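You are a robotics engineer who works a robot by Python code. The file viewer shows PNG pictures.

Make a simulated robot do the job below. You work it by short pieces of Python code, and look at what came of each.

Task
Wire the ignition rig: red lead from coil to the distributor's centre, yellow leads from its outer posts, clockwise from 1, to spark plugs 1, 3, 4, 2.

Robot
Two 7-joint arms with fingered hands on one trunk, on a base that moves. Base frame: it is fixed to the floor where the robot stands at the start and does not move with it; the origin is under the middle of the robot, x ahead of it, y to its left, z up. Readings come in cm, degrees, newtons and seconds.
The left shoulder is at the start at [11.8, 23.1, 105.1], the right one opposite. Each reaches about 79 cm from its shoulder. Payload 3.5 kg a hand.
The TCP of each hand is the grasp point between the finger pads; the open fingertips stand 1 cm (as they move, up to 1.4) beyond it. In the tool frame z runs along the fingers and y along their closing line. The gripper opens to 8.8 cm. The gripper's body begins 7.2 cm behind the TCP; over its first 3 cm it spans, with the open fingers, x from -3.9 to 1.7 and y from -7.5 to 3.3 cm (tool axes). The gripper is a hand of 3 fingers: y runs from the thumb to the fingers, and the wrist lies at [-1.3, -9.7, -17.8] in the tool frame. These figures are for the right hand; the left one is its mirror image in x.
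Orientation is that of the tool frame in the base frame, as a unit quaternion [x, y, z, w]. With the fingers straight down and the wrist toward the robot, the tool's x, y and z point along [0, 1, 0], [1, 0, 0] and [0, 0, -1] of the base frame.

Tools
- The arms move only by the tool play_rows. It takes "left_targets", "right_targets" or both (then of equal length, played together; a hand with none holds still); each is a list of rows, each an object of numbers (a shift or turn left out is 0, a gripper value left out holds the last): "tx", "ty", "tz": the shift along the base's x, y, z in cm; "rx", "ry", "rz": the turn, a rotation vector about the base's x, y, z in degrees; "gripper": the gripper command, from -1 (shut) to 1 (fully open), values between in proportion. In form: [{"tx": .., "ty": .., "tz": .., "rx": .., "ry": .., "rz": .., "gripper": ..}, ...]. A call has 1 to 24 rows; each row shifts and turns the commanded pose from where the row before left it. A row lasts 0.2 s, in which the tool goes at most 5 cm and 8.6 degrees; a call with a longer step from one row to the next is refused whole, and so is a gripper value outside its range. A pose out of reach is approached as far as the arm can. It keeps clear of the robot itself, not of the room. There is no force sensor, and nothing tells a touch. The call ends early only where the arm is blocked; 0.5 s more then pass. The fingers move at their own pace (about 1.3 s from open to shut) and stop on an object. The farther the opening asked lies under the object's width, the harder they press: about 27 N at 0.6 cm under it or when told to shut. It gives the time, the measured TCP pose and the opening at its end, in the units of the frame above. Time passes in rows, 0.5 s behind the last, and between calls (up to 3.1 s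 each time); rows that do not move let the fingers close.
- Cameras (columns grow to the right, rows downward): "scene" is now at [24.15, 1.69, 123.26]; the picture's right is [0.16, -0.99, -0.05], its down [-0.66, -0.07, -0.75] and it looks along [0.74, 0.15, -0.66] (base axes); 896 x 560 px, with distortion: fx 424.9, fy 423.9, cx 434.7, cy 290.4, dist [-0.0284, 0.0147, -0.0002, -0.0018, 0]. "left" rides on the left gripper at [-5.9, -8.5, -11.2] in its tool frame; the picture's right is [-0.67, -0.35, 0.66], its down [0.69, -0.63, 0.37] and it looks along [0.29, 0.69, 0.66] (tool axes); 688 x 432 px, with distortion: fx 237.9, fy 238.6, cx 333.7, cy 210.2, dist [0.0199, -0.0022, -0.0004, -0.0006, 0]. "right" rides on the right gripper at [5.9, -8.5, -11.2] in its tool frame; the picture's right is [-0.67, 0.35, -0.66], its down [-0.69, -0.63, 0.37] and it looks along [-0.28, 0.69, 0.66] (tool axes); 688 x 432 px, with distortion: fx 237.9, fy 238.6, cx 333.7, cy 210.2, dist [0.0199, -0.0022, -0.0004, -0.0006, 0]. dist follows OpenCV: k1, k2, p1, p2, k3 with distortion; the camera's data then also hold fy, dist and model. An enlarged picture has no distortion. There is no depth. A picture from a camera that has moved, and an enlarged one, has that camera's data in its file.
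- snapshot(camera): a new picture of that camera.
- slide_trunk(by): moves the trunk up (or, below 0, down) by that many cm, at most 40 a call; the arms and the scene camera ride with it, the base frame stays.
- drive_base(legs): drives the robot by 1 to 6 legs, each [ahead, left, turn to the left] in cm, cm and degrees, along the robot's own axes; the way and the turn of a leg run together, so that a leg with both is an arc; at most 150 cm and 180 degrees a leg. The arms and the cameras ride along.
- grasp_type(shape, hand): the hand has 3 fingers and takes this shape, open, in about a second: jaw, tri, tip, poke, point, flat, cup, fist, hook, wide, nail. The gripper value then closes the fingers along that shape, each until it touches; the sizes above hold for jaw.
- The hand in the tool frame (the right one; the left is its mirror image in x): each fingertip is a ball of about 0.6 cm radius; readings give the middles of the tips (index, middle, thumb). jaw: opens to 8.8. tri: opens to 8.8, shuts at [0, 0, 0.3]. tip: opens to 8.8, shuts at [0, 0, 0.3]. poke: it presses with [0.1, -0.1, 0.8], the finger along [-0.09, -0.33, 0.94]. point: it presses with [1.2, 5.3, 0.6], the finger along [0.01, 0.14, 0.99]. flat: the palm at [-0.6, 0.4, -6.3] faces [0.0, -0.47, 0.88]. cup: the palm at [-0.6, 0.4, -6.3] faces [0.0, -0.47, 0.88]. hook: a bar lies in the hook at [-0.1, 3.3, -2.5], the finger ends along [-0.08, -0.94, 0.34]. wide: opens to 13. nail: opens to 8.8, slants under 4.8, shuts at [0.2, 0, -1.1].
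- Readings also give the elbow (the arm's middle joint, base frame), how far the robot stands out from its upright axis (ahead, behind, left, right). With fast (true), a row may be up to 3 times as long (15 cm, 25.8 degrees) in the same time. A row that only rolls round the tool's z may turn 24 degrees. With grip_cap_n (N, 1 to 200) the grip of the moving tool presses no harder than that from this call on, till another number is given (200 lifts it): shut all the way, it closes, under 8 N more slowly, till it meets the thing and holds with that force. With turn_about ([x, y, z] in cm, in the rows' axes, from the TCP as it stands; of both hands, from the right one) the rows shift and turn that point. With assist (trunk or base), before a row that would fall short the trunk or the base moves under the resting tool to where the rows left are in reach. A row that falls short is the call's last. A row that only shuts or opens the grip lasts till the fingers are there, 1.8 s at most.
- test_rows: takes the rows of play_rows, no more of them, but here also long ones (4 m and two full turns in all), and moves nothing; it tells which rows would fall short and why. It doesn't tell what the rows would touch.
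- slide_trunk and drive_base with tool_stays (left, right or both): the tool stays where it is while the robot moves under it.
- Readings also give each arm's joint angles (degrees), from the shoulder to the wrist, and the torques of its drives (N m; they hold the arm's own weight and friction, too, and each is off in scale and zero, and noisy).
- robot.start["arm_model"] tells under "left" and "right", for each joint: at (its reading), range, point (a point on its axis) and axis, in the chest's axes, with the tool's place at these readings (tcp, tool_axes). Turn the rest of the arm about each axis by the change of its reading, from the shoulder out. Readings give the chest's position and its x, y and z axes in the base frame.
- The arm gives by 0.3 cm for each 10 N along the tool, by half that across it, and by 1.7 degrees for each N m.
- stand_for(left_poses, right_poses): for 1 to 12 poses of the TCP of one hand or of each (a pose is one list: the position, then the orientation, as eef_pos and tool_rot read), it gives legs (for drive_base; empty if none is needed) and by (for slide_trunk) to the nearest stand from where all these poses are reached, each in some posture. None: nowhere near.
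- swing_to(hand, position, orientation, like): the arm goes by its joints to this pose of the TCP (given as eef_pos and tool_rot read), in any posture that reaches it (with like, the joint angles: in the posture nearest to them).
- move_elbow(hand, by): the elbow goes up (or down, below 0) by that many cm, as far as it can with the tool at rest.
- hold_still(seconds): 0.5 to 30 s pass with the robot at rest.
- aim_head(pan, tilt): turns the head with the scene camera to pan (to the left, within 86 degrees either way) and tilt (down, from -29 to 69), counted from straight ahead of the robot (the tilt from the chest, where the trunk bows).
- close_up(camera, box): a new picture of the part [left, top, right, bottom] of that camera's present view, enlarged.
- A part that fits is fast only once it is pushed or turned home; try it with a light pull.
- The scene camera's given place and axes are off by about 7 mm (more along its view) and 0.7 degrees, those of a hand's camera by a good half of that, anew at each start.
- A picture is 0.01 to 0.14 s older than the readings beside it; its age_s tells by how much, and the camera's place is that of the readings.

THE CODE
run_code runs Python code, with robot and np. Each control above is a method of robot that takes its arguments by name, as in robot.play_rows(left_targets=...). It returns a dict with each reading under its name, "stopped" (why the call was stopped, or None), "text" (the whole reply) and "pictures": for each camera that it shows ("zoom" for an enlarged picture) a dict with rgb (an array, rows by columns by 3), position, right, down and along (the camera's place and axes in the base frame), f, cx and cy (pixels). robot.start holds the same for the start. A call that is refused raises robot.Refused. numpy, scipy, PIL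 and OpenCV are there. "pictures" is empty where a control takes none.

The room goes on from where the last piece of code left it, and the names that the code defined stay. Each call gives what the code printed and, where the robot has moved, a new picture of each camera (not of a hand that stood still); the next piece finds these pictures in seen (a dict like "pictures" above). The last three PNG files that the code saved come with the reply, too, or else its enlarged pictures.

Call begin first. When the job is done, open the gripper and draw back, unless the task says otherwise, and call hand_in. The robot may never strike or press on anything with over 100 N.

Request:
begin()

```text
The code runs in /workdir/runs/start0.
time_s: 0.0
left_eef_pos: [43.41, 23.62, 118.2]
left_tool_rot: [0.707, 0.707, 0.0, 0.0]
left_gripper_width: 8.78
left_shape: jaw
left_fingertips: [[-0.53, 4.9, 0.19], [0.93, 5.0, 0.28], [-0.03, -4.97, 0.15]]
left_joint angles: [130.5, 86.7, -53.9, 111.5, 151.5, -134.4, 107.7]
left_joint torques: [7.51, -0.82, 3.44, -2.25, -0.28, -0.04, 0.01]
left_elbow: [24.73, 46.28, 118.95]
right_eef_pos: [39.96, -6.53, 108.58]
right_tool_rot: [0.708, 0.706, 0.0, -0.001]
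right_gripper_width: 8.74
right_shape: jaw
right_fingertips: [[0.51, 4.93, 0.25], [-0.93, 4.96, 0.25], [-0.01, -5.02, 0.11]]
right_joint angles: [141.5, 63.3, -71.2, 125.9, -119.3, 116.1, -124.0]
right_joint torques: [8.3, 1.61, 2.45, -4.23, -0.48, -0.18, -0.05]
right_elbow: [31.31, -36.32, 123.99]
trunk travel left (down, up): [-12.2, 33.2]
robot x, y, heading: [0.35, -0.09, 0.2]
stands out: [49.8, 23.9, 53.4, 42.5]
chest position: [5.78, 0.08, 103.53]
chest axes: [[0.9576, -0.0001, -0.2882], [0.0, 1.0, -0.0004], [0.2882, 0.0004, 0.9576]]
head pan, tilt: [9.5, 24.9]
at 0 s; pictures: scene, right, left
```

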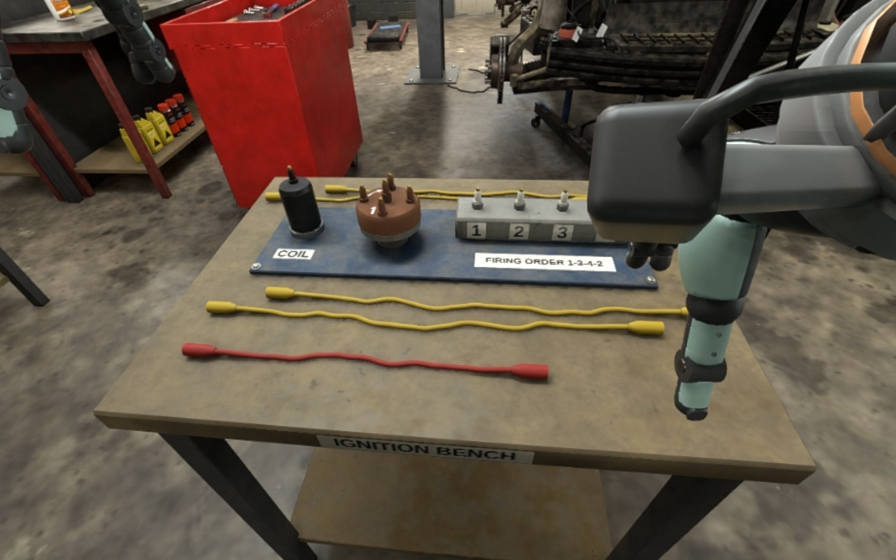

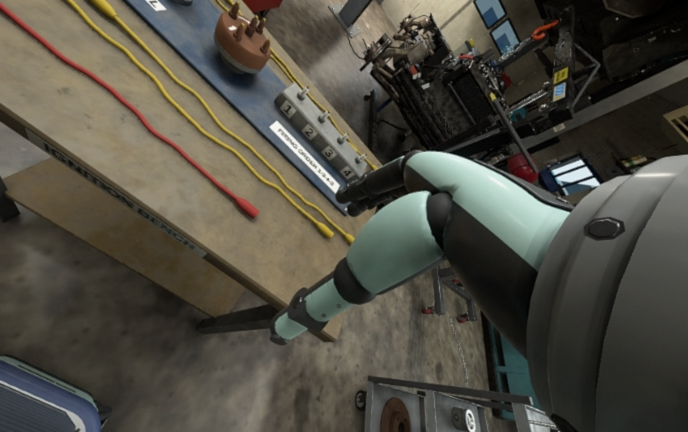

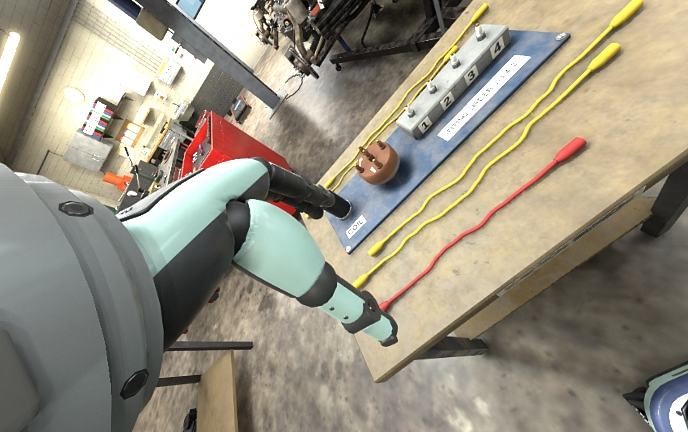

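```python
import json
print(robot.start.keys())
print(json.dumps(robot.start["arm_model"]))
for k,v in robot.start['pictures'].items(): print(k, {a:b for a,b in v.items() if a!='rgb'})
r=robot.close_up(camera="scene", box=[250,150,450,275])
r=robot.close_up(camera="scene", box=[420,160,620,285])
r=robot.close_up(camera="scene", box=[160,260,360,385])
print(r['text'])
```

```text
dict_keys(['stopped', 'text', 'time_s', 'left_eef_pos', 'left_tool_rot', 'left_gripper_width', 'left_shape', 'left_fingertips', 'left_joint angles', 'left_joint torques', 'left_elbow', 'right_eef_pos', 'right_tool_rot', 'right_gripper_width', 'right_shape', 'right_fingertips', 'right_joint angles', 'right_joint torques', 'right_elbow', 'trunk travel left (down, up)', 'robot x, y, heading', 'stands out', 'chest position', 'chest axes', 'head pan, tilt', 'pictures', 'arm_model'])
{"left": {"at": [130.52, 86.73, -53.91, 111.46, 151.5, -134.41, 107.71], "range": [[-66.0, 170.0], [-23.0, 147.0], [-147.0, 147.0], [2.0, 144.0], [-164.0, 164.0], [-164.0, 164.0], [-172.0, 172.0]], "point": [[3.76, 17.26, 0.05], [5.26, 23.03, 3.2], [7.65, 30.51, 7.67], [13.78, 46.37, 20.45], [15.44, 40.59, 27.92], [17.02, 24.79, 39.13], [21.46, 24.79, 35.89]], "axis": [[0.0007, -0.9552, -0.2959], [-0.6512, -0.225, 0.7247], [-0.2645, -0.8279, -0.4947], [0.9452, -0.1208, -0.3032], [-0.0812, 0.8127, -0.577], [-0.8905, 0.2629, -0.3713], [-0.8075, 0.0003, 0.5899]], "slides": [false, false, false, false, false, false, false], "tcp": [31.44, 23.51, 24.92], "tool_axes": [[-0.0002, 1.0, -0.0008], [0.9571, 0.0004, 0.2899], [0.2899, -0.0007, -0.9571]]}, "right": {"at": [141.48, 63.28, -71.21, 125.92, -119.27, 116.13, -124.04], "range": [[-66.0, 170.0], [-23.0, 147.0], [-147.0, 147.0], [2.0, 144.0], [-164.0, 164.0], [-164.0, 164.0],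 [-172.0, 172.0]], "point": [[3.76, -17.34, 0.04], [5.0, -23.03, 3.43], [8.88, -27.8, 10.05], [18.45, -36.5, 26.94], [18.71, -27.22, 29.35], [16.5, -7.91, 29.0], [20.94, -7.9, 25.75]], "axis": [[-0.0005, -0.9555, 0.2951], [0.7837, -0.1837, -0.5934], [0.4304, -0.5281, 0.732], [-0.8862, -0.0931, 0.4539], [-0.1136, 0.9934, -0.018], [-0.0209, 0.4853, -0.8741], [0.8067, 0.001, -0.591]], "slides": [false, false, false, false, false, false, false], "tcp": [30.91, -6.62, 14.77], "tool_axes": [[-0.0008, 1.0, 0.0007], [0.9575, 0.0005, 0.2886], [0.2886, 0.0009, -0.9575]]}}
scene {'position': array([ 24.15,   1.69, 123.26]), 'right': array([ 0.1577, -0.9864, -0.0471]), 'down': array([-0.6589, -0.0696, -0.749 ]), 'along': array([ 0.7355,  0.1491, -0.6609]), 'f': 424.9, 'cx': 434.7, 'cy': 290.4, 'fy': 423.9, 'dist': array([-0.0284,  0.0147, -0.0002, -0.0018,  0.    ]), 'model': 'radial', 'age_s': 0.041}
right {'position': array([ 31.37,  -0.56, 119.93]), 'right': array([ 0.3502, -0.6688,  0.6558]), 'down': array([-0.6296, -0.6864, -0.3637]), 'along': array([ 0.6935, -0.2855, -0.6615]), 'f': 237.9, 'cx': 333.7, 'cy': 210.2, 'fy': 238.6, 'dist': array([ 0.0199, -0.0022, -0.0004, -0.0006,  0.    ]), 'model': 'radial', 'age_s': 0.034}
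left {'position': array([ 34.85,  17.79, 129.43]), 'right': array([-0.3488, -0.6705, -0.6548]), 'down': array([-0.6296,  0.6852, -0.3662]), 'along': array([ 0.6942,  0.2845, -0.6611]), 'f': 237.9, 'cx': 333.7, 'cy': 210.2, 'fy': 238.6, 'dist': array([ 0.0199, -0.0022, -0.0004, -0.0006,  0.    ]), 'model': 'radial', 'age_s': 0.035}
4.44 times; it has an f, cx and cy of its own
at 0 s; pictures: 002_zoom.png, 003_zoom.png, 004_zoom.png
```

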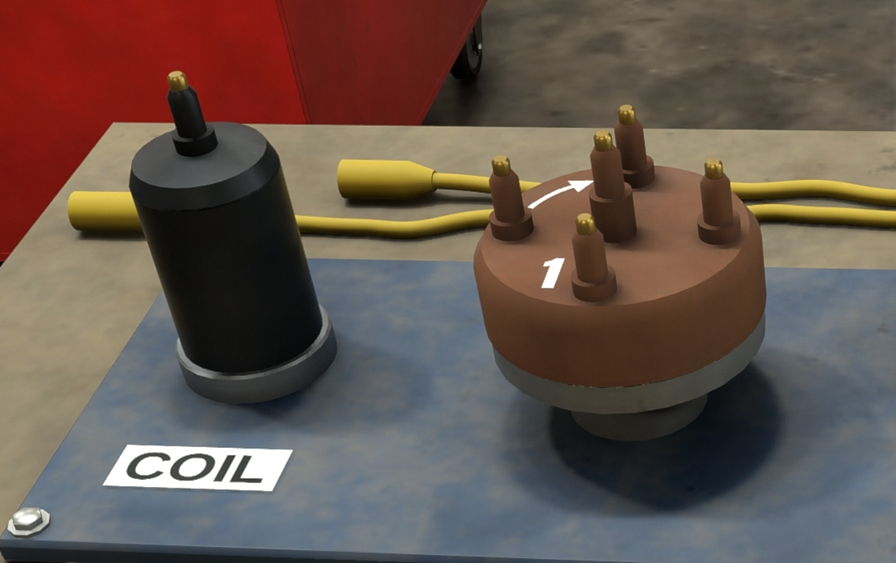

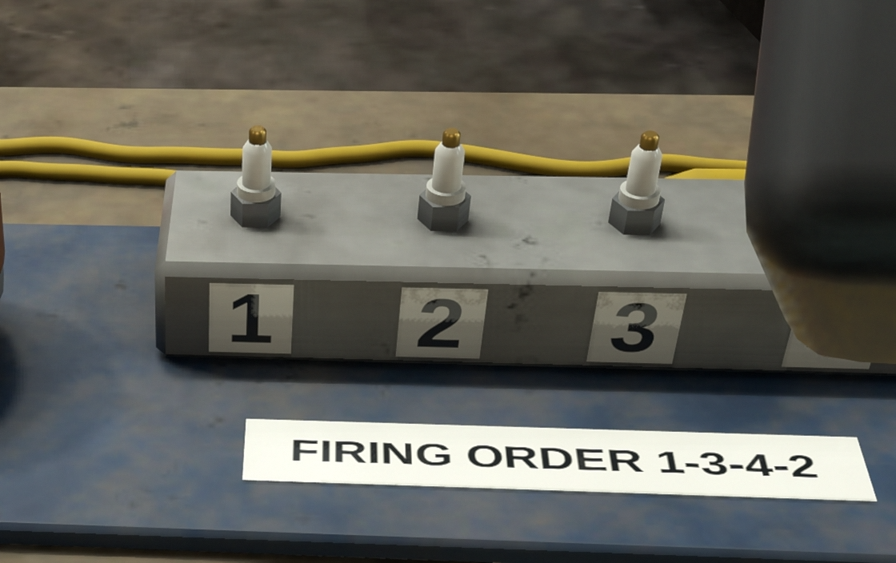

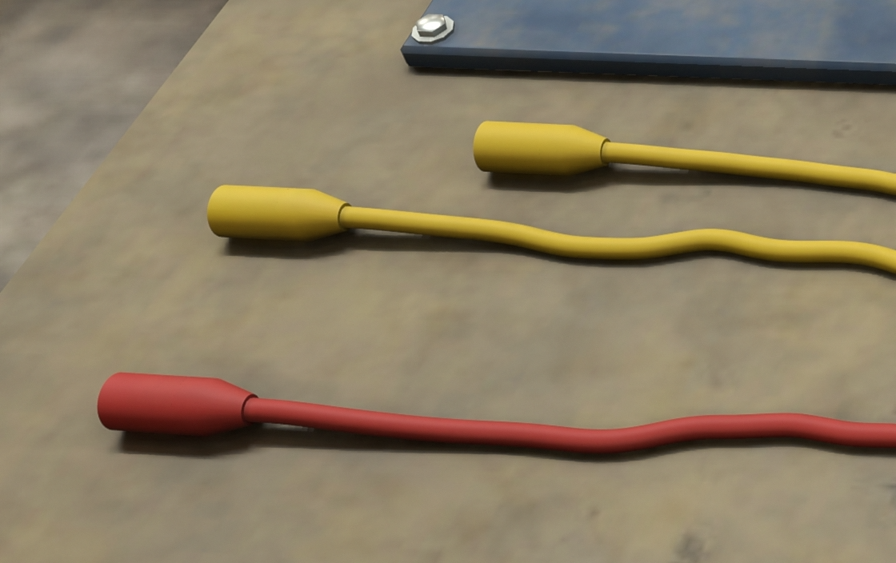

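```python
import cv2, numpy as np
from PIL import Image
from scipy.spatial.transform import Rotation as R
np.set_printoptions(precision=2, suppress=True, linewidth=160)
def K(p): return np.array([[p['f'],0,p['cx']],[0,p.get('fy',p['f']),p['cy']],[0,0,1.]])
def ray(p,u,v):
    d=p.get('dist',None)
    if d is not None and np.any(d):
        x,y=cv2.undistortPoints(np.array([[[u,v]]],float),K(p),np.array(d,float))[0,0]
    else:
        x=(u-p['cx'])/p['f']; y=(v-p['cy'])/p.get('fy',p['f'])
    w=x*np.array(p['right'])+y*np.array(p['down'])+np.array(p['along'])
    return np.array(p['position'],float), w/np.linalg.norm(w)
def proj(p,X):
    X=np.atleast_2d(np.array(X,float))-p['position']
    c=np.stack([X@p['right'],X@p['down'],X@p['along']],1)
    d=p.get('dist',None)
    d=np.zeros(5) if d is None else np.array(d,float)
    uv=cv2.projectPoints(c,np.zeros(3),np.zeros(3),K(p),d)[0][:,0]
    return uv[0] if len(uv)==1 else uv
def tri(obs):
    A=np.zeros((3,3));b=np.zeros(3);rs=[]
    for p,u,v in obs:
        o,d=ray(p,u,v);M=np.eye(3)-np.outer(d,d);A+=M;b+=M@o;rs.append((o,M))
    X=np.linalg.solve(A,b)
    return X,np.array([np.linalg.norm(M@(X-o)) for o,M in rs])
def onz(p,u,v,z):
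    o,d=ray(p,u,v);return o+d*(z-o[2])/d[2]
def save(p,name):
    Image.fromarray(p['rgb'] if isinstance(p,dict) else p).save(name)
def zoom(cam,box):
    r=robot.close_up(camera=cam,box=[int(round(b)) for b in box]); return r['pictures']['zoom']
P0=robot.start['pictures']
zs1=zoom('scene',[250,150,450,275])
print({a:b for a,b in zs1.items() if a!='rgb'})
zl=zoom('left',[320,110,440,220])
zr=zoom('right',[190,0,310,100])
zl2=zoom('left',[385,10,535,150])
```

```text
{'position': array([ 24.15,   1.69, 123.26]), 'right': array([ 0.16, -0.99, -0.05]), 'down': array([-0.66, -0.07, -0.75]), 'along': array([ 0.74,  0.15, -0.66]), 'f': 1895.0, 'cx': 827.2, 'cy': 631.3, 'age_s': 0.041}
at 0 s; pictures: 006_zoom.png, 007_zoom.png, 008_zoom.png
```

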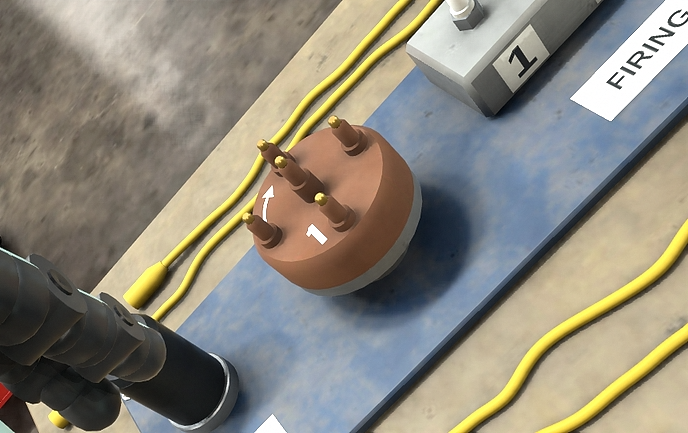

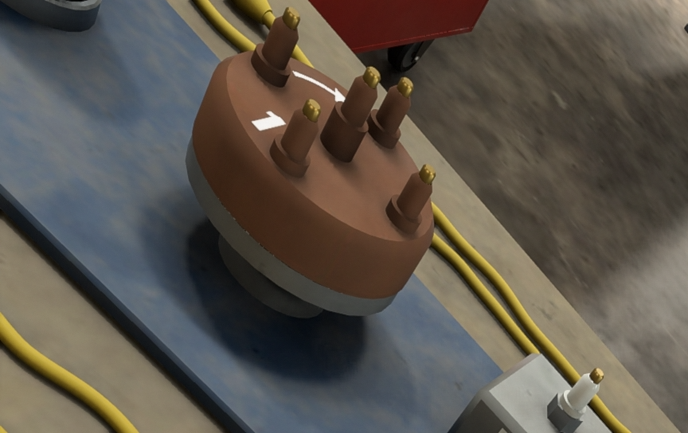

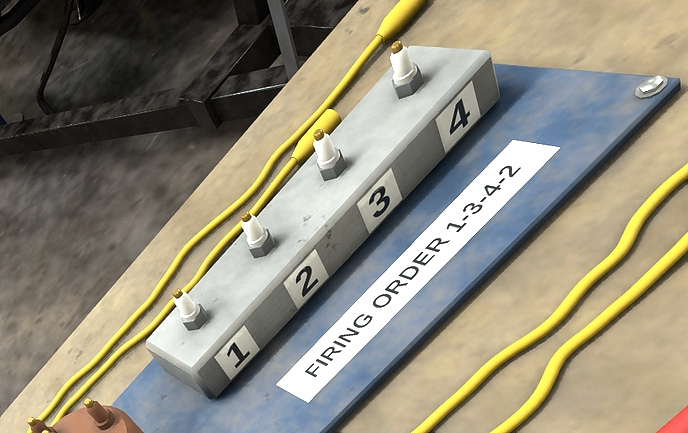

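```python
pts={'D1':[(585,216),(321,197),(312,103)],'DL':[(501,159),(248,216),(293,11)],'DB':[(626,108),(262,143),(406,82)],'DR':[(714,163),(333,120),(429,168)],'DC':[(602,134),(280,159),(373,71)]}
for k,(a,b,c) in pts.items():
    print(k,*tri([(zs1,*a),(zl,*b),(zr,*c)]), *tri([(zl,*b),(zr,*c)]))
S,L,Rr=P0['scene'],P0['left'],P0['right']
print('red R end',*tri([(S,548,372),(L,584,141),(Rr,257,214)]))
print('bolt R',*tri([(S,651,280),(L,561,38)]))
print('bolt L',*tri([(S,256,266),(L,349,248)]))
print('corner FR',*tri([(S,815,468),(Rr,337,339)]))
print('corner FL',*tri([(S,95,412),(L,378,381)]))
zs2=zoom('scene',[420,160,620,285])
for a,b in [((257,129),(177,291)),((451,131),(246,215)),((650,133),(318,131))]:
    print(*tri([(zs2,*a),(zl2,*b)]))
```

```text
D1 [73.12 18.88 94.96] [0.64 0.33 0.32] [72.91 19.14 94.93] [0.02 0.02]
DL [76.34 22.44 95.04] [0.63 0.34 0.29] [76.16 22.69 94.97] [0.03 0.03]
DB [79.93 19.17 95.04] [0.62 0.32 0.31] [79.81 19.42 94.89] [0. 0.]
DR [76.89 15.62 94.87] [0.6  0.32 0.29] [76.66 15.87 94.84] [0.03 0.03]
DC [76.62 19.04 95.89] [0.58 0.28 0.3 ] [76.42 19.27 95.85] [0. 0.]
red R end [53.17 -3.74 86.26] [0.47 0.48 0.09]
bolt R [ 69.52 -17.54  86.55] [0.39 0.39]
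bolt L [68.19 37.69 85.63] [0.46 0.46]
corner FR [ 45.02 -25.63  87.68] [0.14 0.14]
corner FL [43.4  45.82 83.59] [0.64 0.64]
[80.74  6.02 92.82] [0.4 0.4]
[80.72 -0.27 92.98] [0.41 0.41]
[80.99 -6.58 93.07] [0.33 0.33]
at 0 s; pictures: 009_zoom.png
```

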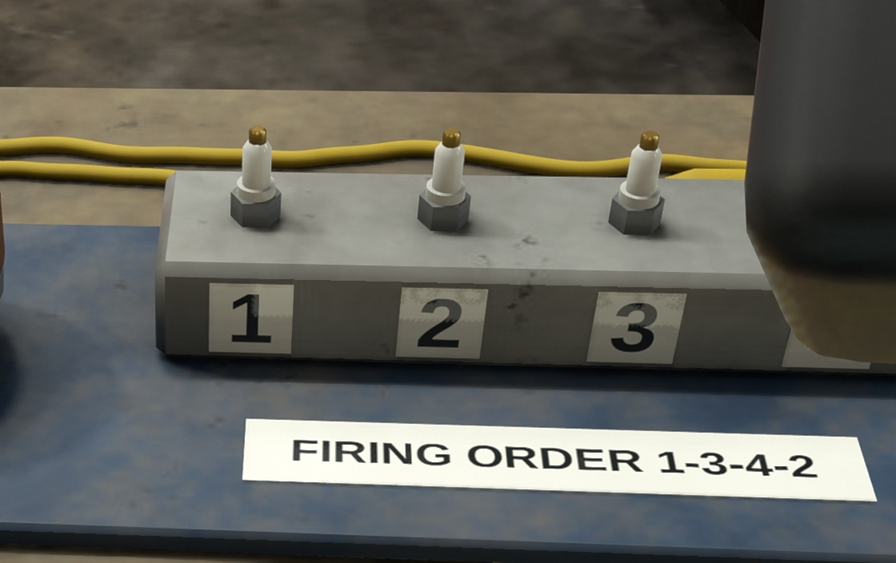

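```python
ST={}
def upd(r):
    for k,v in r.items():
        if k not in('pictures','text'): ST[k]=v
    return r
upd(robot.start)
def pose(h): return np.array(ST[h+'_eef_pos'],float), R.from_quat(ST[h+'_tool_rot'])
def show(r=None):
    if r is not None and r.get('stopped'): print('STOPPED',r['stopped'])
    for h in('left','right'):
        p,q=pose(h); M=q.as_matrix()
        print(h,p,'x',M[:,0],'y',M[:,1],'z',M[:,2],'w',ST[h+'_gripper_width'],'q',ST[h+'_joint angles'],'elb',ST[h+'_elbow'])
    print('t',ST['time_s'],'base',ST['robot x, y, heading'],'chest',ST['chest position'],'trunk',ST['trunk travel left (down, up)'],'out',ST['stands out'])
def mkrows(p0,q0,p1,q1,step=4.0,astep=7.5,grip=None,nmin=1):
    dp=np.array(p1,float)-p0; rv=(q1*q0.inv()).as_rotvec(degrees=True)
    n=int(max(nmin,np.ceil(np.linalg.norm(dp)/step),np.ceil(np.linalg.norm(rv)/astep)))
    rows=[dict(tx=float(dp[0]/n),ty=float(dp[1]/n),tz=float(dp[2]/n),rx=float(rv[0]/n),ry=float(rv[1]/n),rz=float(rv[2]/n)) for i in range(n)]
    if grip is not None:
        for r in rows: r['gripper']=grip
    return rows
def play(h,rows,**kw):
    r=None
    for i in range(0,len(rows),24):
        r=upd(robot.play_rows(**{h+'_targets':rows[i:i+24]},**kw))
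        if r['stopped']: print('STOPPED',r['stopped']); break
    return r
def goto(h,p=None,q=None,step=4.0,astep=7.5,grip=None,nmin=1,**kw):
    p0,q0=pose(h)
    p=p0 if p is None else np.array(p,float); q=q0 if q is None else q
    r=play(h,mkrows(p0,q0,p,q,step,astep,grip,nmin),**kw)
    p1,q1=pose(h); e=np.linalg.norm(p1-p); ea=np.degrees((q1*q.inv()).magnitude())
    if e>0.3 or ea>1.5: print('goto err',h,p1-p,round(ea,1))
    return r
r=upd(robot.slide_trunk(by=15)); print(r['text'])
p,q=pose('right')
r=goto('right',[42,-25,122])
print(r['text'])
r=upd(robot.aim_head(pan=8,tilt=40))
show()
```

```text
time_s: 2.4
left_eef_pos: [43.63, 23.75, 132.97]
left_tool_rot: [0.707, 0.707, 0.0, 0.0]
left_gripper_width: 8.78
left_shape: jaw
left_fingertips: [[-0.53, 4.9, 0.19], [0.93, 5.0, 0.28], [-0.03, -4.97, 0.15]]
left_joint angles: [121.2, 82.3, -67.3, 105.3, 136.3, -115.6, 90.5]
left_joint torques: [9.5, -0.44, 3.81, -2.13, -0.25, 0.03, 0.11]
left_elbow: [19.28, 45.47, 137.05]
right_eef_pos: [40.03, -6.53, 123.44]
right_tool_rot: [0.707, 0.707, -0.002, 0.0]
right_gripper_width: 8.75
right_shape: jaw
right_fingertips: [[0.51, 4.93, 0.25], [-0.93, 4.96, 0.25], [-0.01, -5.02, 0.11]]
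right_joint angles: [130.3, 60.4, -81.8, 119.1, -117.4, 101.5, -124.1]
right_joint torques: [9.7, 2.82, 2.95, -4.27, -0.4, -0.11, -0.09]
right_elbow: [25.33, -35.95, 141.14]
trunk travel left (down, up): [-27.2, 18.2]
robot x, y, heading: [0.35, -0.09, 0.2]
stands out: [50.0, 23.0, 52.2, 42.2]
chest position: [-0.09, -0.01, 119.61]
chest axes: [[0.9958, -0.0001, -0.0919], [0.0, 1.0, -0.0004], [0.0919, 0.0004, 0.9958]]
head pan, tilt: [9.5, 24.9]
time_s: 4.5
left_eef_pos: [43.44, 23.61, 133.25]
left_tool_rot: [0.707, 0.707, 0.0, 0.0]
left_gripper_width: 8.78
left_shape: jaw
left_fingertips: [[-0.53, 4.9, 0.19], [0.93, 5.0, 0.28], [-0.03, -4.97, 0.15]]
left_joint angles: [121.4, 82.2, -67.3, 105.1, 136.5, -115.9, 90.6]
left_joint torques: [8.86, -0.34, 4.17, -2.14, -0.32, 0.04, 0.03]
left_elbow: [19.42, 45.28, 136.87]
right_eef_pos: [41.97, -24.83, 122.07]
right_tool_rot: [0.707, 0.707, -0.001, 0.001]
right_gripper_width: 8.75
right_shape: jaw
right_fingertips: [[0.51, 4.93, 0.25], [-0.93, 4.96, 0.25], [-0.01, -5.02, 0.11]]
right_joint angles: [121.5, 93.2, -84.1, 125.2, -114.9, 92.7, -148.0]
right_joint torques: [7.64, -1.79, 3.0, -3.54, -0.39, -0.19, -0.05]
right_elbow: [15.06, -48.63, 134.81]
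right joints allow a turn about the tool's z of: [320.0, -20.0]
trunk travel left (down, up): [-27.2, 18.2]
robot x, y, heading: [0.35, -0.09, 0.2]
stands out: [49.8, 23.0, 52.1, 55.9]
chest position: [-0.07, 0.04, 119.4]
chest axes: [[0.9958, -0.0001, -0.0912], [0.0001, 1.0, -0.0001], [0.0912, 0.0001, 0.9958]]
head pan, tilt: [9.5, 24.9]
left [ 43.44  23.6  133.26] x [0. 1. 0.] y [1. 0. 0.] z [ 0.  0. -1.] w 8.78 q [121.4, 82.2, -67.3, 105.1, 136.5, -115.9, 90.6] elb [19.42, 45.28, 136.87]
right [ 42.   -24.84 122.12] x [ 0.  1. -0.] y [1. 0. 0.] z [ 0. -0. -1.] w 8.75 q [121.5, 93.1, -84.1, 125.1, -114.9, 92.7, -148.1] elb [15.06, -48.63, 134.81]
t 5.7 base [0.35, -0.09, 0.2] chest [-0.07, 0.03, 119.4] trunk [-27.2, 18.2] out [49.8, 23.0, 52.1, 55.9]
at 6 s; pictures: scene, right, left
```

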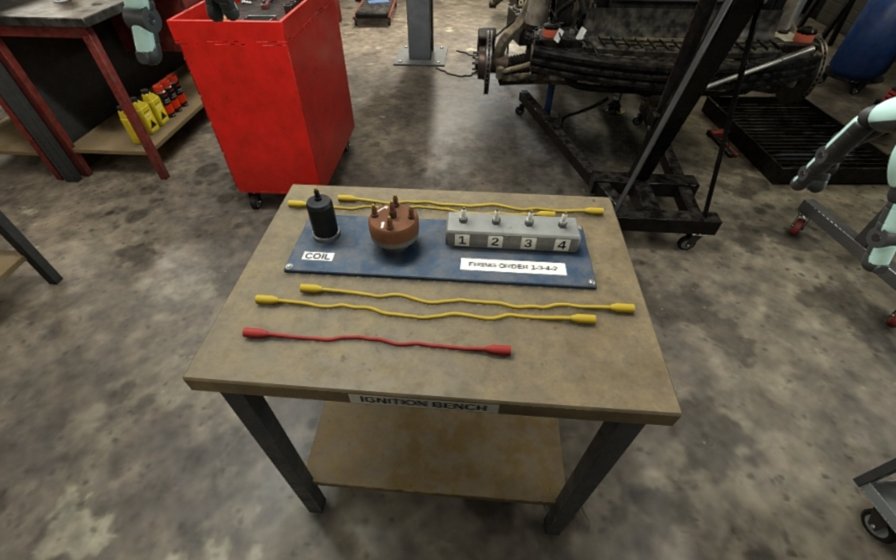

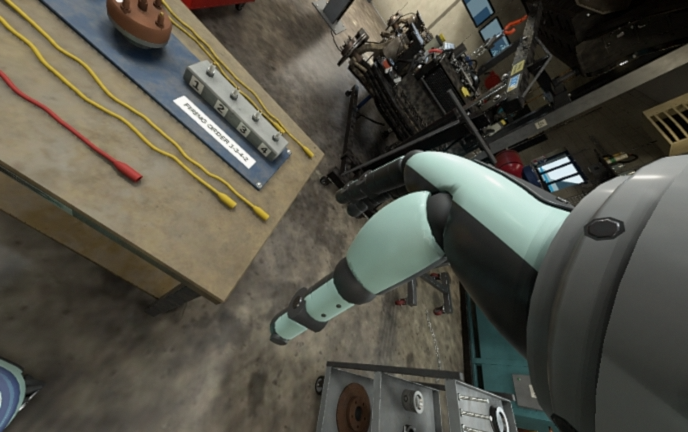

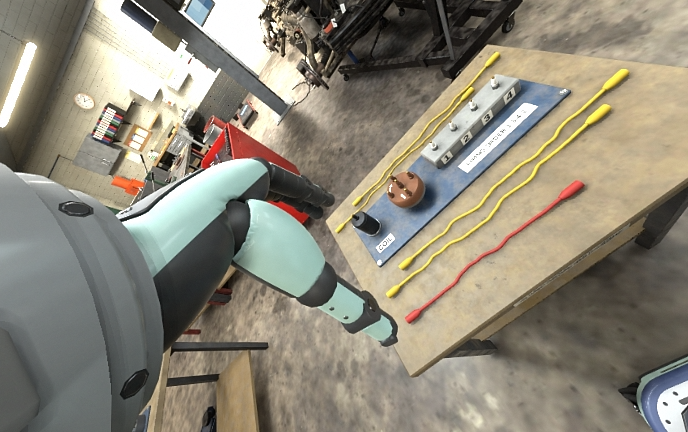

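```python
P1=dict(seen)
r=upd(robot.drive_base(legs=[[14,9,0]])); print(r['text'])
r=upd(robot.slide_trunk(by=-12))
r=upd(robot.aim_head(pan=0,tilt=42))
show(r)
```

```text
time_s: 7.8
left_eef_pos: [57.33, 32.58, 133.17]
left_tool_rot: [0.707, 0.707, 0.001, 0.0]
left_gripper_width: 8.78
left_shape: jaw
left_fingertips: [[-0.53, 4.9, 0.19], [0.93, 5.0, 0.28], [-0.03, -4.97, 0.15]]
left_joint angles: [121.5, 82.3, -67.3, 105.2, 136.6, -115.9, 90.7]
left_joint torques: [9.03, -0.13, 4.18, -2.0, -0.35, 0.07, 0.01]
left_elbow: [33.28, 54.93, 136.86]
right_eef_pos: [56.01, -15.75, 122.17]
right_tool_rot: [0.706, 0.708, -0.001, 0.002]
right_gripper_width: 8.75
right_shape: jaw
right_fingertips: [[0.51, 4.93, 0.25], [-0.93, 4.96, 0.25], [-0.01, -5.02, 0.11]]
right_joint angles: [121.6, 93.2, -84.0, 125.1, -114.9, 92.8, -148.1]
right_joint torques: [7.39, -0.96, 2.98, -3.32, -0.39, -0.28, -0.02]
right_elbow: [29.32, -39.58, 135.04]
trunk travel left (down, up): [-27.1, 18.3]
robot x, y, heading: [14.13, 9.17, 0.3]
stands out: [49.7, 25.9, 52.1, 55.9]
chest position: [13.87, 8.92, 119.64]
chest axes: [[0.9959, 0.0015, -0.0909], [-0.0015, 1.0, 0.0001], [0.0909, 0.0, 0.9959]]
head pan, tilt: [8.0, 39.9]
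left [ 57.47  32.4  121.16] x [0. 1. 0.] y [1. 0. 0.] z [ 0.  0. -1.] w 8.78 q [135.3, 87.8, -67.1, 110.9, 144.7, -122.9, 98.2] elb [36.32, 55.79, 124.05]
right [ 56.   -15.87 110.09] x [-0.  1. -0.] y [ 1.  0. -0.] z [-0. -0. -1.] w 8.75 q [106.2, 97.4, -49.3, 131.1, -118.8, 109.1, -152.5] elb [33.78, -41.08, 118.94]
t 10.9 base [14.12, 9.16, 0.3] chest [18.37, 8.96, 107.17] trunk [-15.1, 30.3] out [49.8, 25.9, 52.9, 56.6]
at 11 s; pictures: scene, right, left
```

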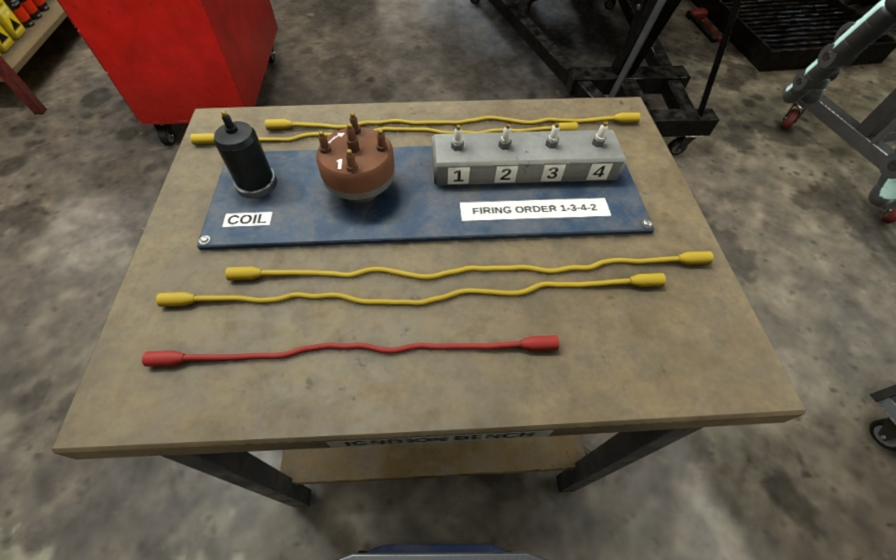

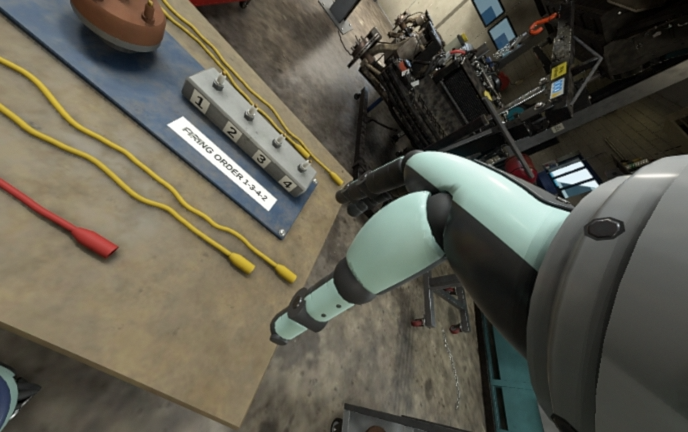

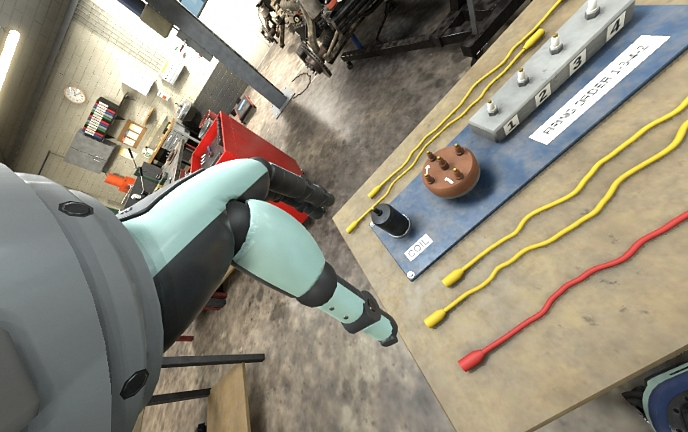

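```python
P2=dict(seen)
za=zoom('scene',[200,100,410,215])
zb=zoom('scene',[440,100,630,200])
zc=zoom('right',[50,205,150,275])
```

```text
at 11 s; pictures: 018_zoom.png, 019_zoom.png, 020_zoom.png
```

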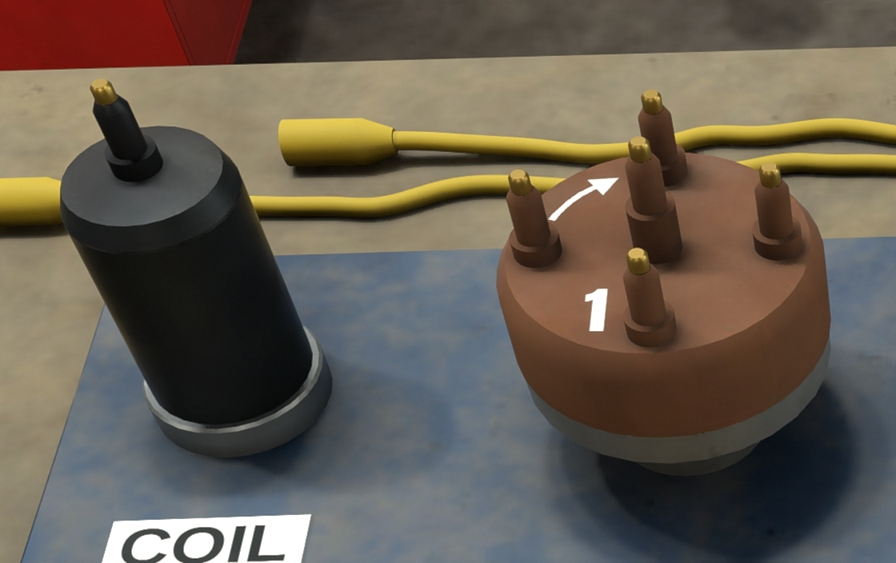

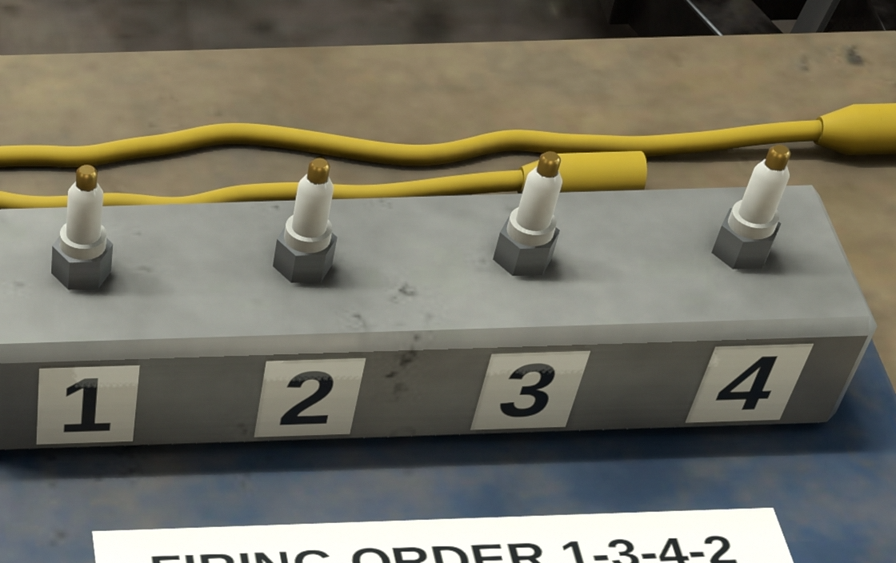

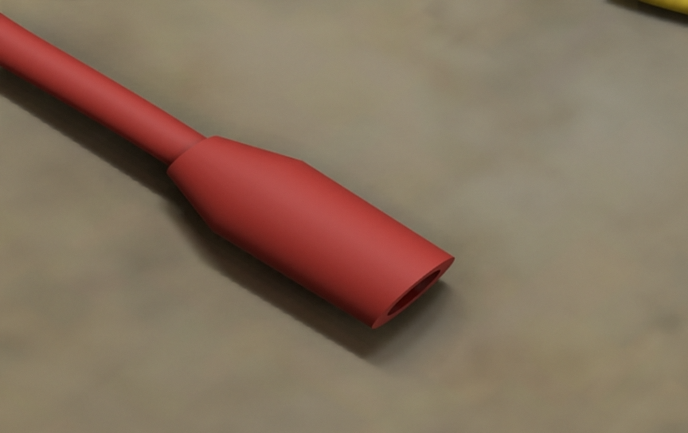

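```python
from scipy.optimize import least_squares
AM=robot.start['arm_model']
def chest(): return np.array(ST['chest position'],float), np.array(ST['chest axes'],float).T
def fk(h,q,ch=None,full=False):
    m=AM[h]; cp,cR=ch if ch is not None else chest()
    Rm=np.eye(3); t=np.zeros(3); pts=[]
    for i in range(7):
        a=np.array(m['axis'][i]);a=a/np.linalg.norm(a);p=np.array(m['point'][i])
        pts.append(cp+cR@(Rm@p+t))
        Ri=R.from_rotvec(a*np.radians(q[i]-m['at'][i])).as_matrix()
        t=Rm@(p-Ri@p)+t; Rm=Rm@Ri
    P=cp+cR@(Rm@np.array(m['tcp'])+t); M=cR@Rm@np.array(m['tool_axes']).T
    return (P,M,np.array(pts)) if full else (P,M)
for h in('left','right'):
    P,M,pts=fk(h,ST[h+'_joint angles'],full=True); p,q=pose(h)
    print(h,P-p,np.degrees((R.from_matrix(M)*q.inv()).magnitude()),pts[3],ST[h+'_elbow'])
    print(pts)
    print('tool frame',(pts-P)@M)
obsS={'C':(103,91),'DL':(520,181),'D1':(638,261),'DC':(639,149),'DB':(652,101),'DR':(770,175)}
obsS2={'P1':(86,177),'P2':(318,170),'P3':(549,163),'P4':(778,157)}
LM={}
for k,v in obsS.items(): LM[k]=onz(za,*v,{'C':97.3,'DC':95.7}.get(k,94.75))
for k,v in obsS2.items(): LM[k]=onz(zb,*v,92.7)
print(LM)
```

```text
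left [-0.31  0.12  0.31] 0.21294345785748342 [ 35.97  55.4  124.18] [36.32, 55.79, 124.05]
[[ 22.01  26.23 106.32]
 [ 24.12  31.96 109.17]
 [ 27.24  39.48 113.1 ]
 [ 35.97  55.4  124.18]
 [ 40.62  49.62 130.26]
 [ 47.41  33.78 139.22]
 [ 50.74  33.78 134.85]]
tool frame [[ -6.31 -35.21  15.02]
 [ -0.57 -33.08  12.19]
 [  6.95 -29.95   8.28]
 [ 22.89 -21.18  -2.76]
 [ 17.11 -16.5   -8.82]
 [  1.27  -9.68 -17.78]
 [  1.27  -6.37 -13.39]]
right [-0.18  0.01  0.32] 0.16836079076864713 [ 33.73 -41.21 118.66] [33.78, -41.08, 118.94]
[[ 22.06  -8.37 106.31]
 [ 24.5  -14.36 108.22]
 [ 26.67 -22.73 110.83]
 [ 33.73 -41.21 118.66]
 [ 38.96 -34.39 122.93]
 [ 46.14 -17.11 128.21]
 [ 49.45 -17.11 123.81]]
tool frame [[  7.55 -33.75   4.11]
 [  1.56 -31.31   2.21]
 [ -6.82 -29.16  -0.39]
 [-25.32 -22.13  -8.19]
 [-18.52 -16.9  -12.47]
 [ -1.27  -9.69 -17.78]
 [ -1.26  -6.38 -13.39]]
{'C': array([77.2 , 32.63, 97.3 ]), 'DL': array([76.97, 22.18, 94.75]), 'D1': array([73.56, 18.55, 94.75]), 'DC': array([77.03, 18.76, 95.7 ]), 'DB': array([80.68, 18.96, 94.75]), 'DR': array([77.24, 15.34, 94.75]), 'P1': array([81.2 ,  6.01, 92.7 ]), 'P2': array([81.51, -0.28, 92.7 ]), 'P3': array([81.83, -6.59, 92.7 ]), 'P4': array([ 82.11, -12.88,  92.7 ])}
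at 11 s; pictures: none, as the robot has not moved
```

```python
def ori(h,psi,dl,roll=0):
    ps,d=np.radians([psi,dl])
    z=np.array([np.cos(d)*np.cos(ps),np.cos(d)*np.sin(ps),-np.sin(d)])
    x=np.array([np.sin(d)*np.cos(ps),np.sin(d)*np.sin(ps),np.cos(d)])
    if h=='left': x=-x
    return R.from_matrix(np.stack([x,np.cross(z,x),z],1))*R.from_rotvec([0,0,np.radians(roll)])
def test(h,wps,verbose=True):
    p0,q0=pose(h); rows=[]
    for p,q in wps:
        rows+=mkrows(p0,q0,np.array(p,float),q,step=400,astep=170); p0,q0=np.array(p,float),q
    r=robot.test_rows(**{h+'_targets':rows})
    if verbose: print(r['text'])
    return r
def snap(cam): return robot.snapshot(camera=cam)['pictures'][cam]
SZ={'scene':(896,560),'left':(688,432),'right':(688,432)}
def zoomat(cam,p,X,fac=6):
    u,v=proj(p,X); W,H=SZ[cam]; w,hh=W/fac,H/fac
    l=min(max(u-w/2,0),W-w); t=min(max(v-hh/2,0),H-hh)
    return zoom(cam,[l,t,l+w,t+hh])
VIEWS=[]
def grab(cam,keys=None,maxd=42):
    p=snap(cam); W,H=SZ[cam]; out=[]; zs=[]
    for k,X in LM.items():
        if keys and k not in keys: continue
        d=X-p['position']
        if d@p['along']<3 or np.linalg.norm(d)>maxd: continue
        u,v=proj(p,X)
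        if not(15<u<W-15 and 15<v<H-15): continue
        z=None
        for zz in zs:
            uu,vv=proj(zz,X); hh,ww=zz['rgb'].shape[:2]
            if 70<uu<ww-70 and 70<vv<hh-70: z=zz;break
        if z is None: z=zoomat(cam,p,X); zs.append(z)
        out.append((k,z))
    VIEWS.append(dict(cam=cam,p=p,z=out,st=dict(ST)))
    return len(VIEWS)-1
wps=[([68,-4,108],ori('right',75,65)),([72,8,106],ori('right',60,35)),([78,-14,103],ori('right',90,30)),([68,-8,103],ori('right',30,30))]
test('right',wps)
wl=[([66,30,110],ori('left',-75,65)),([70,26,107],ori('left',-45,35)),([64,18,104],ori('left',-15,30)),([72,10,106],ori('left',-60,40))]
test('left',wl)
grab('scene',maxd=80);grab('left',maxd=60);grab('right',maxd=60)
goto('right',*wps[0]); grab('right'); show()
```

```text
right hand would fall short: row 4 (row 4: joint 5 at its end (1 is at the shoulder); short by 3.7 cm and 19.0 degrees; another posture of the arm reaches the last pose; with assist the robot looks for a place from which the rows are in reach)
right fingertips at the last pose, as now bent (base frame): [[70.9, -12.0, 103.4], [70.4, -12.4, 102.1], [65.6, -3.6, 103.0]]
every row is in reach
left fingertips at the last pose, as now bent (base frame): [[76.3, 12.3, 106.4], [76.0, 13.0, 105.3], [67.5, 7.6, 106.1]]
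goto err right [0.17 0.26 0.04] 0.3
left [ 57.5   32.43 121.14] x [0. 1. 0.] y [1. 0. 0.] z [ 0.  0. -1.] w 8.78 q [136.7, 87.6, -67.2, 110.2, 146.0, -124.2, 98.9] elb [36.21, 55.09, 123.74]
right [ 68.17  -3.74 108.04] x [0.24 0.88 0.42] y [ 0.97 -0.26 -0.  ] z [ 0.11  0.41 -0.91] w 8.76 q [101.0, 71.2, -51.6, 116.3, -135.1, 99.5, -116.9] elb [45.72, -34.66, 114.42]
t 12.3 base [14.12, 9.16, 0.3] chest [18.57, 9.04, 106.51] trunk [-15.1, 30.3] out [60.1, 25.9, 52.9, 50.4]
at 12 s; pictures: scene, right, 044_zoom.png, 045_zoom.png, 046_zoom.png
```

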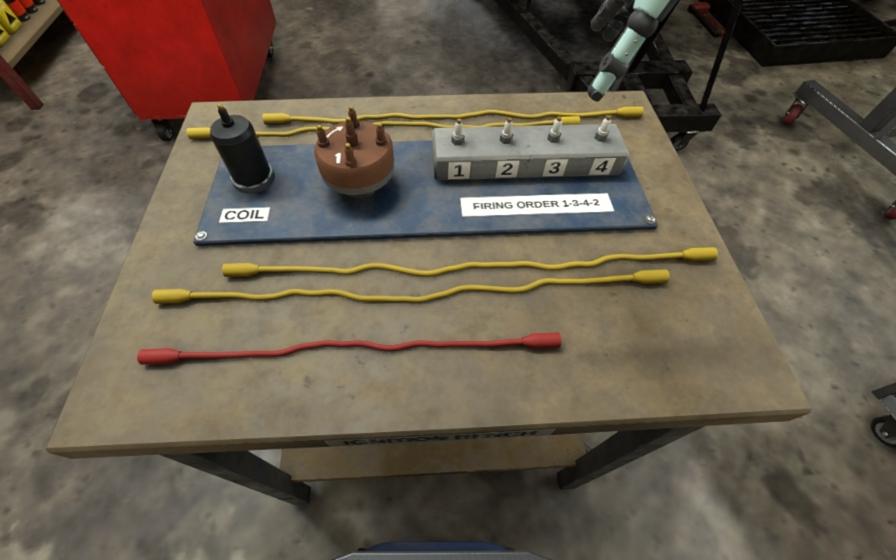

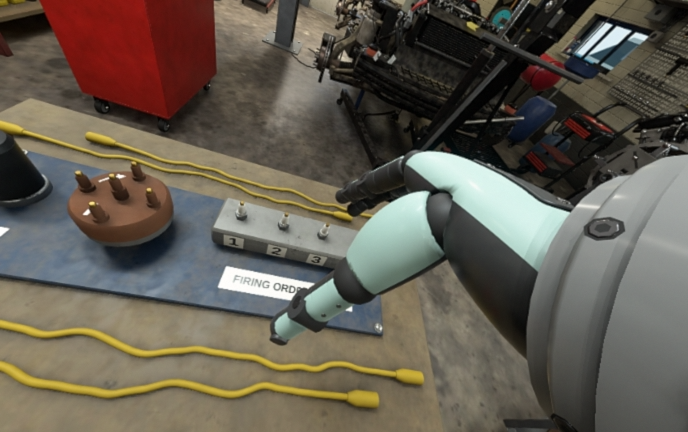

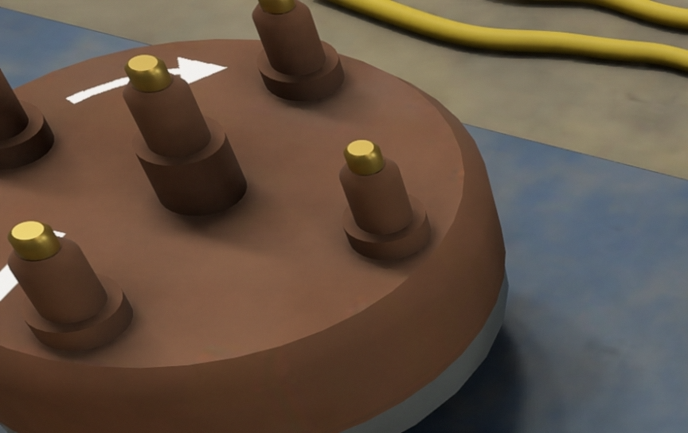

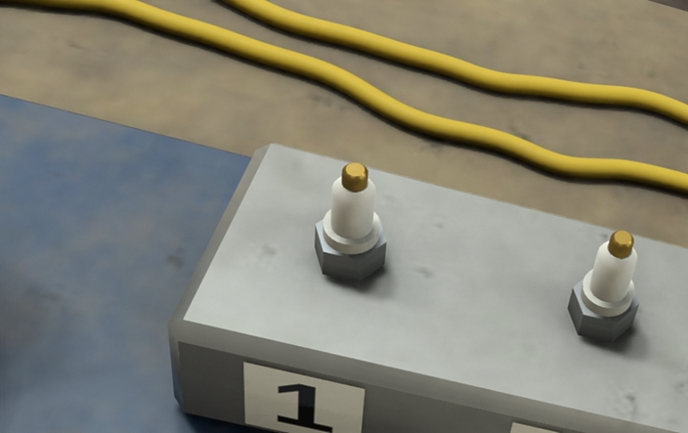

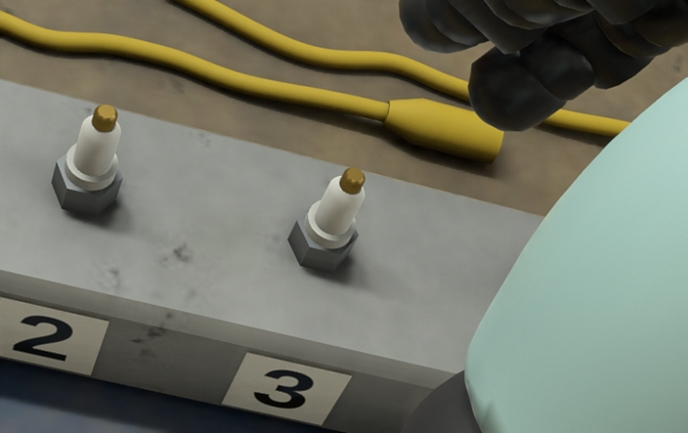

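```python
def settle(t=0.5): return upd(robot.hold_still(seconds=t))
for w in wps[1:3]+[([70,-2,104],ori('right',55,45))]:
    goto('right',*w); settle(); grab('right'); show()
goto('right',[60,-18,108],ori('right',90,80)); settle(); grab('right')
for w in wl:
    goto('left',*w); settle(); grab('left'); show()
save(snap('left'),'a.png')
```

```text
left [ 57.49  32.45 121.13] x [0. 1. 0.] y [1. 0. 0.] z [ 0.  0. -1.] w 8.78 q [135.9, 87.8, -67.1, 110.7, 145.3, -123.4, 98.5] elb [36.19, 55.28, 124.1]
right [ 71.92   7.85 106.08] x [0.28 0.5  0.82] y [ 0.87 -0.5   0.01] z [ 0.41  0.71 -0.57] w 8.76 q [101.0, 56.2, -64.6, 119.1, -163.8, 87.6, -63.3] elb [51.28, -28.71, 112.53]
t 14.3 base [14.12, 9.16, 0.3] chest [18.43, 9.06, 106.8] trunk [-15.1, 30.3] out [63.4, 25.9, 53.0, 43.8]
left [ 57.52  32.37 121.12] x [0. 1. 0.] y [1. 0. 0.] z [ 0.  0. -1.] w 8.78 q [135.9, 87.8, -67.1, 110.7, 145.3, -123.4, 98.5] elb [36.19, 55.28, 124.1]
right [ 77.91 -14.13 103.08] x [0.   0.49 0.87] y [ 1. -0. -0.] z [ 0.    0.87 -0.49] w 8.76 q [70.5, 77.5, -44.0, 87.1, -68.1, 45.7, -159.2] elb [41.14, -39.96, 106.85]
t 16.5 base [14.12, 9.16, 0.3] chest [18.63, 8.9, 106.91] trunk [-15.1, 30.3] out [70.3, 25.9, 52.9, 55.3]
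goto err right [-0.09  0.07 -0.33] 0.2
left [ 57.49  32.42 121.12] x [0. 1. 0.] y [1. 0. 0.] z [ 0.  0. -1.] w 8.78 q [135.8, 87.8, -67.1, 110.7, 145.2, -123.4, 98.5] elb [36.19, 55.28, 124.1]
right [ 69.93  -1.89 103.67] x [0.41 0.58 0.7 ] y [ 0.82 -0.57  0.  ] z [ 0.4   0.58 -0.71] w 8.76 q [101.8, 71.8, -67.9, 127.1, -154.2, 88.8, -69.3] elb [45.67, -34.84, 114.48]
t 18.7 base [14.12, 9.16, 0.3] chest [18.47, 8.89, 106.85] trunk [-15.1, 30.3] out [61.3, 25.9, 52.9, 50.1]
goto err right [-0.15 -0.23  0.2 ] 0.3
left [ 65.88  30.12 110.08] x [-0.23  0.88 -0.42] y [0.97 0.26 0.  ] z [ 0.11 -0.41 -0.91] w 8.78 q [110.9, 91.7, -65.9, 119.6, 112.4, -82.7, 106.5] elb [36.67, 57.91, 118.31]
right [ 59.96 -18.15 108.34] x [0.   0.98 0.18] y [ 1. -0. -0.] z [-0.    0.18 -0.98] w 8.76 q [107.2, 104.6, -62.3, 125.4, -106.6, 85.5, -149.6] elb [30.52, -42.3, 117.79]
t 23.1 base [14.12, 9.16, 0.3] chest [18.45, 8.87, 106.85] trunk [-15.1, 30.3] out [57.7, 25.9, 55.7, 58.4]
left [ 70.01  26.   107.21] x [-0.41  0.41 -0.82] y [ 0.71  0.71 -0.  ] z [ 0.58 -0.58 -0.58] w 8.78 q [97.1, 82.3, -62.5, 132.1, 73.2, -88.0, 172.1] elb [41.41, 56.54, 114.59]
right [ 59.95 -18.16 108.34] x [0.   0.98 0.18] y [ 1. -0. -0.] z [-0.    0.18 -0.98] w 8.76 q [108.0, 104.7, -63.5, 125.5, -106.6, 85.1, -149.4] elb [30.45, -42.18, 118.15]
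t 26.0 base [14.12, 9.16, 0.3] chest [18.35, 8.94, 107.05] trunk [-15.1, 30.3] out [60.8, 25.9, 53.8, 58.4]
STOPPED stopped in row 3 (left hand): the arm was blocked; the commanded pose is now the measured one
goto err left [4.6  6.24 2.41] 23.7
left [ 68.62  24.21 106.45] x [-0.44  0.35 -0.83] y [0.62 0.78 0.  ] z [ 0.65 -0.51 -0.56] w 8.78 q [60.7, 8.1, 0.6, 133.3, 60.1, -158.5, 148.3] elb [47.49, 31.84, 87.53]
right [ 59.91 -18.29 108.25] x [0.   0.98 0.18] y [ 1. -0. -0.] z [-0.    0.18 -0.98] w 8.76 q [106.7, 104.6, -61.7, 125.4, -106.6, 85.6, -149.6] elb [30.49, -42.37, 117.77]
t 29.1 base [14.12, 9.16, 0.3] chest [18.48, 8.97, 106.98] trunk [-15.1, 30.3] out [59.2, 25.9, 30.2, 58.5]
left [ 71.95   9.86 105.85] x [-0.33  0.56 -0.76] y [ 0.86  0.51 -0.  ] z [ 0.39 -0.66 -0.65] w 8.78 q [70.9, 13.3, -15.5, 114.8, 61.3, -133.3, 140.2] elb [50.78, 31.73, 92.34]
right [ 59.91 -18.29 108.25] x [0.   0.98 0.18] y [ 1. -0. -0.] z [ 0.    0.18 -0.98] w 8.76 q [106.8, 104.7, -61.7, 125.4, -106.6, 85.7, -149.7] elb [30.49, -42.37, 117.77]
t 30.9 base [14.12, 9.16, 0.3] chest [18.48, 8.99, 106.71] trunk [-15.1, 30.3] out [63.4, 25.9, 30.5, 58.5]
at 31 s; pictures: scene, right, left, a.png
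```

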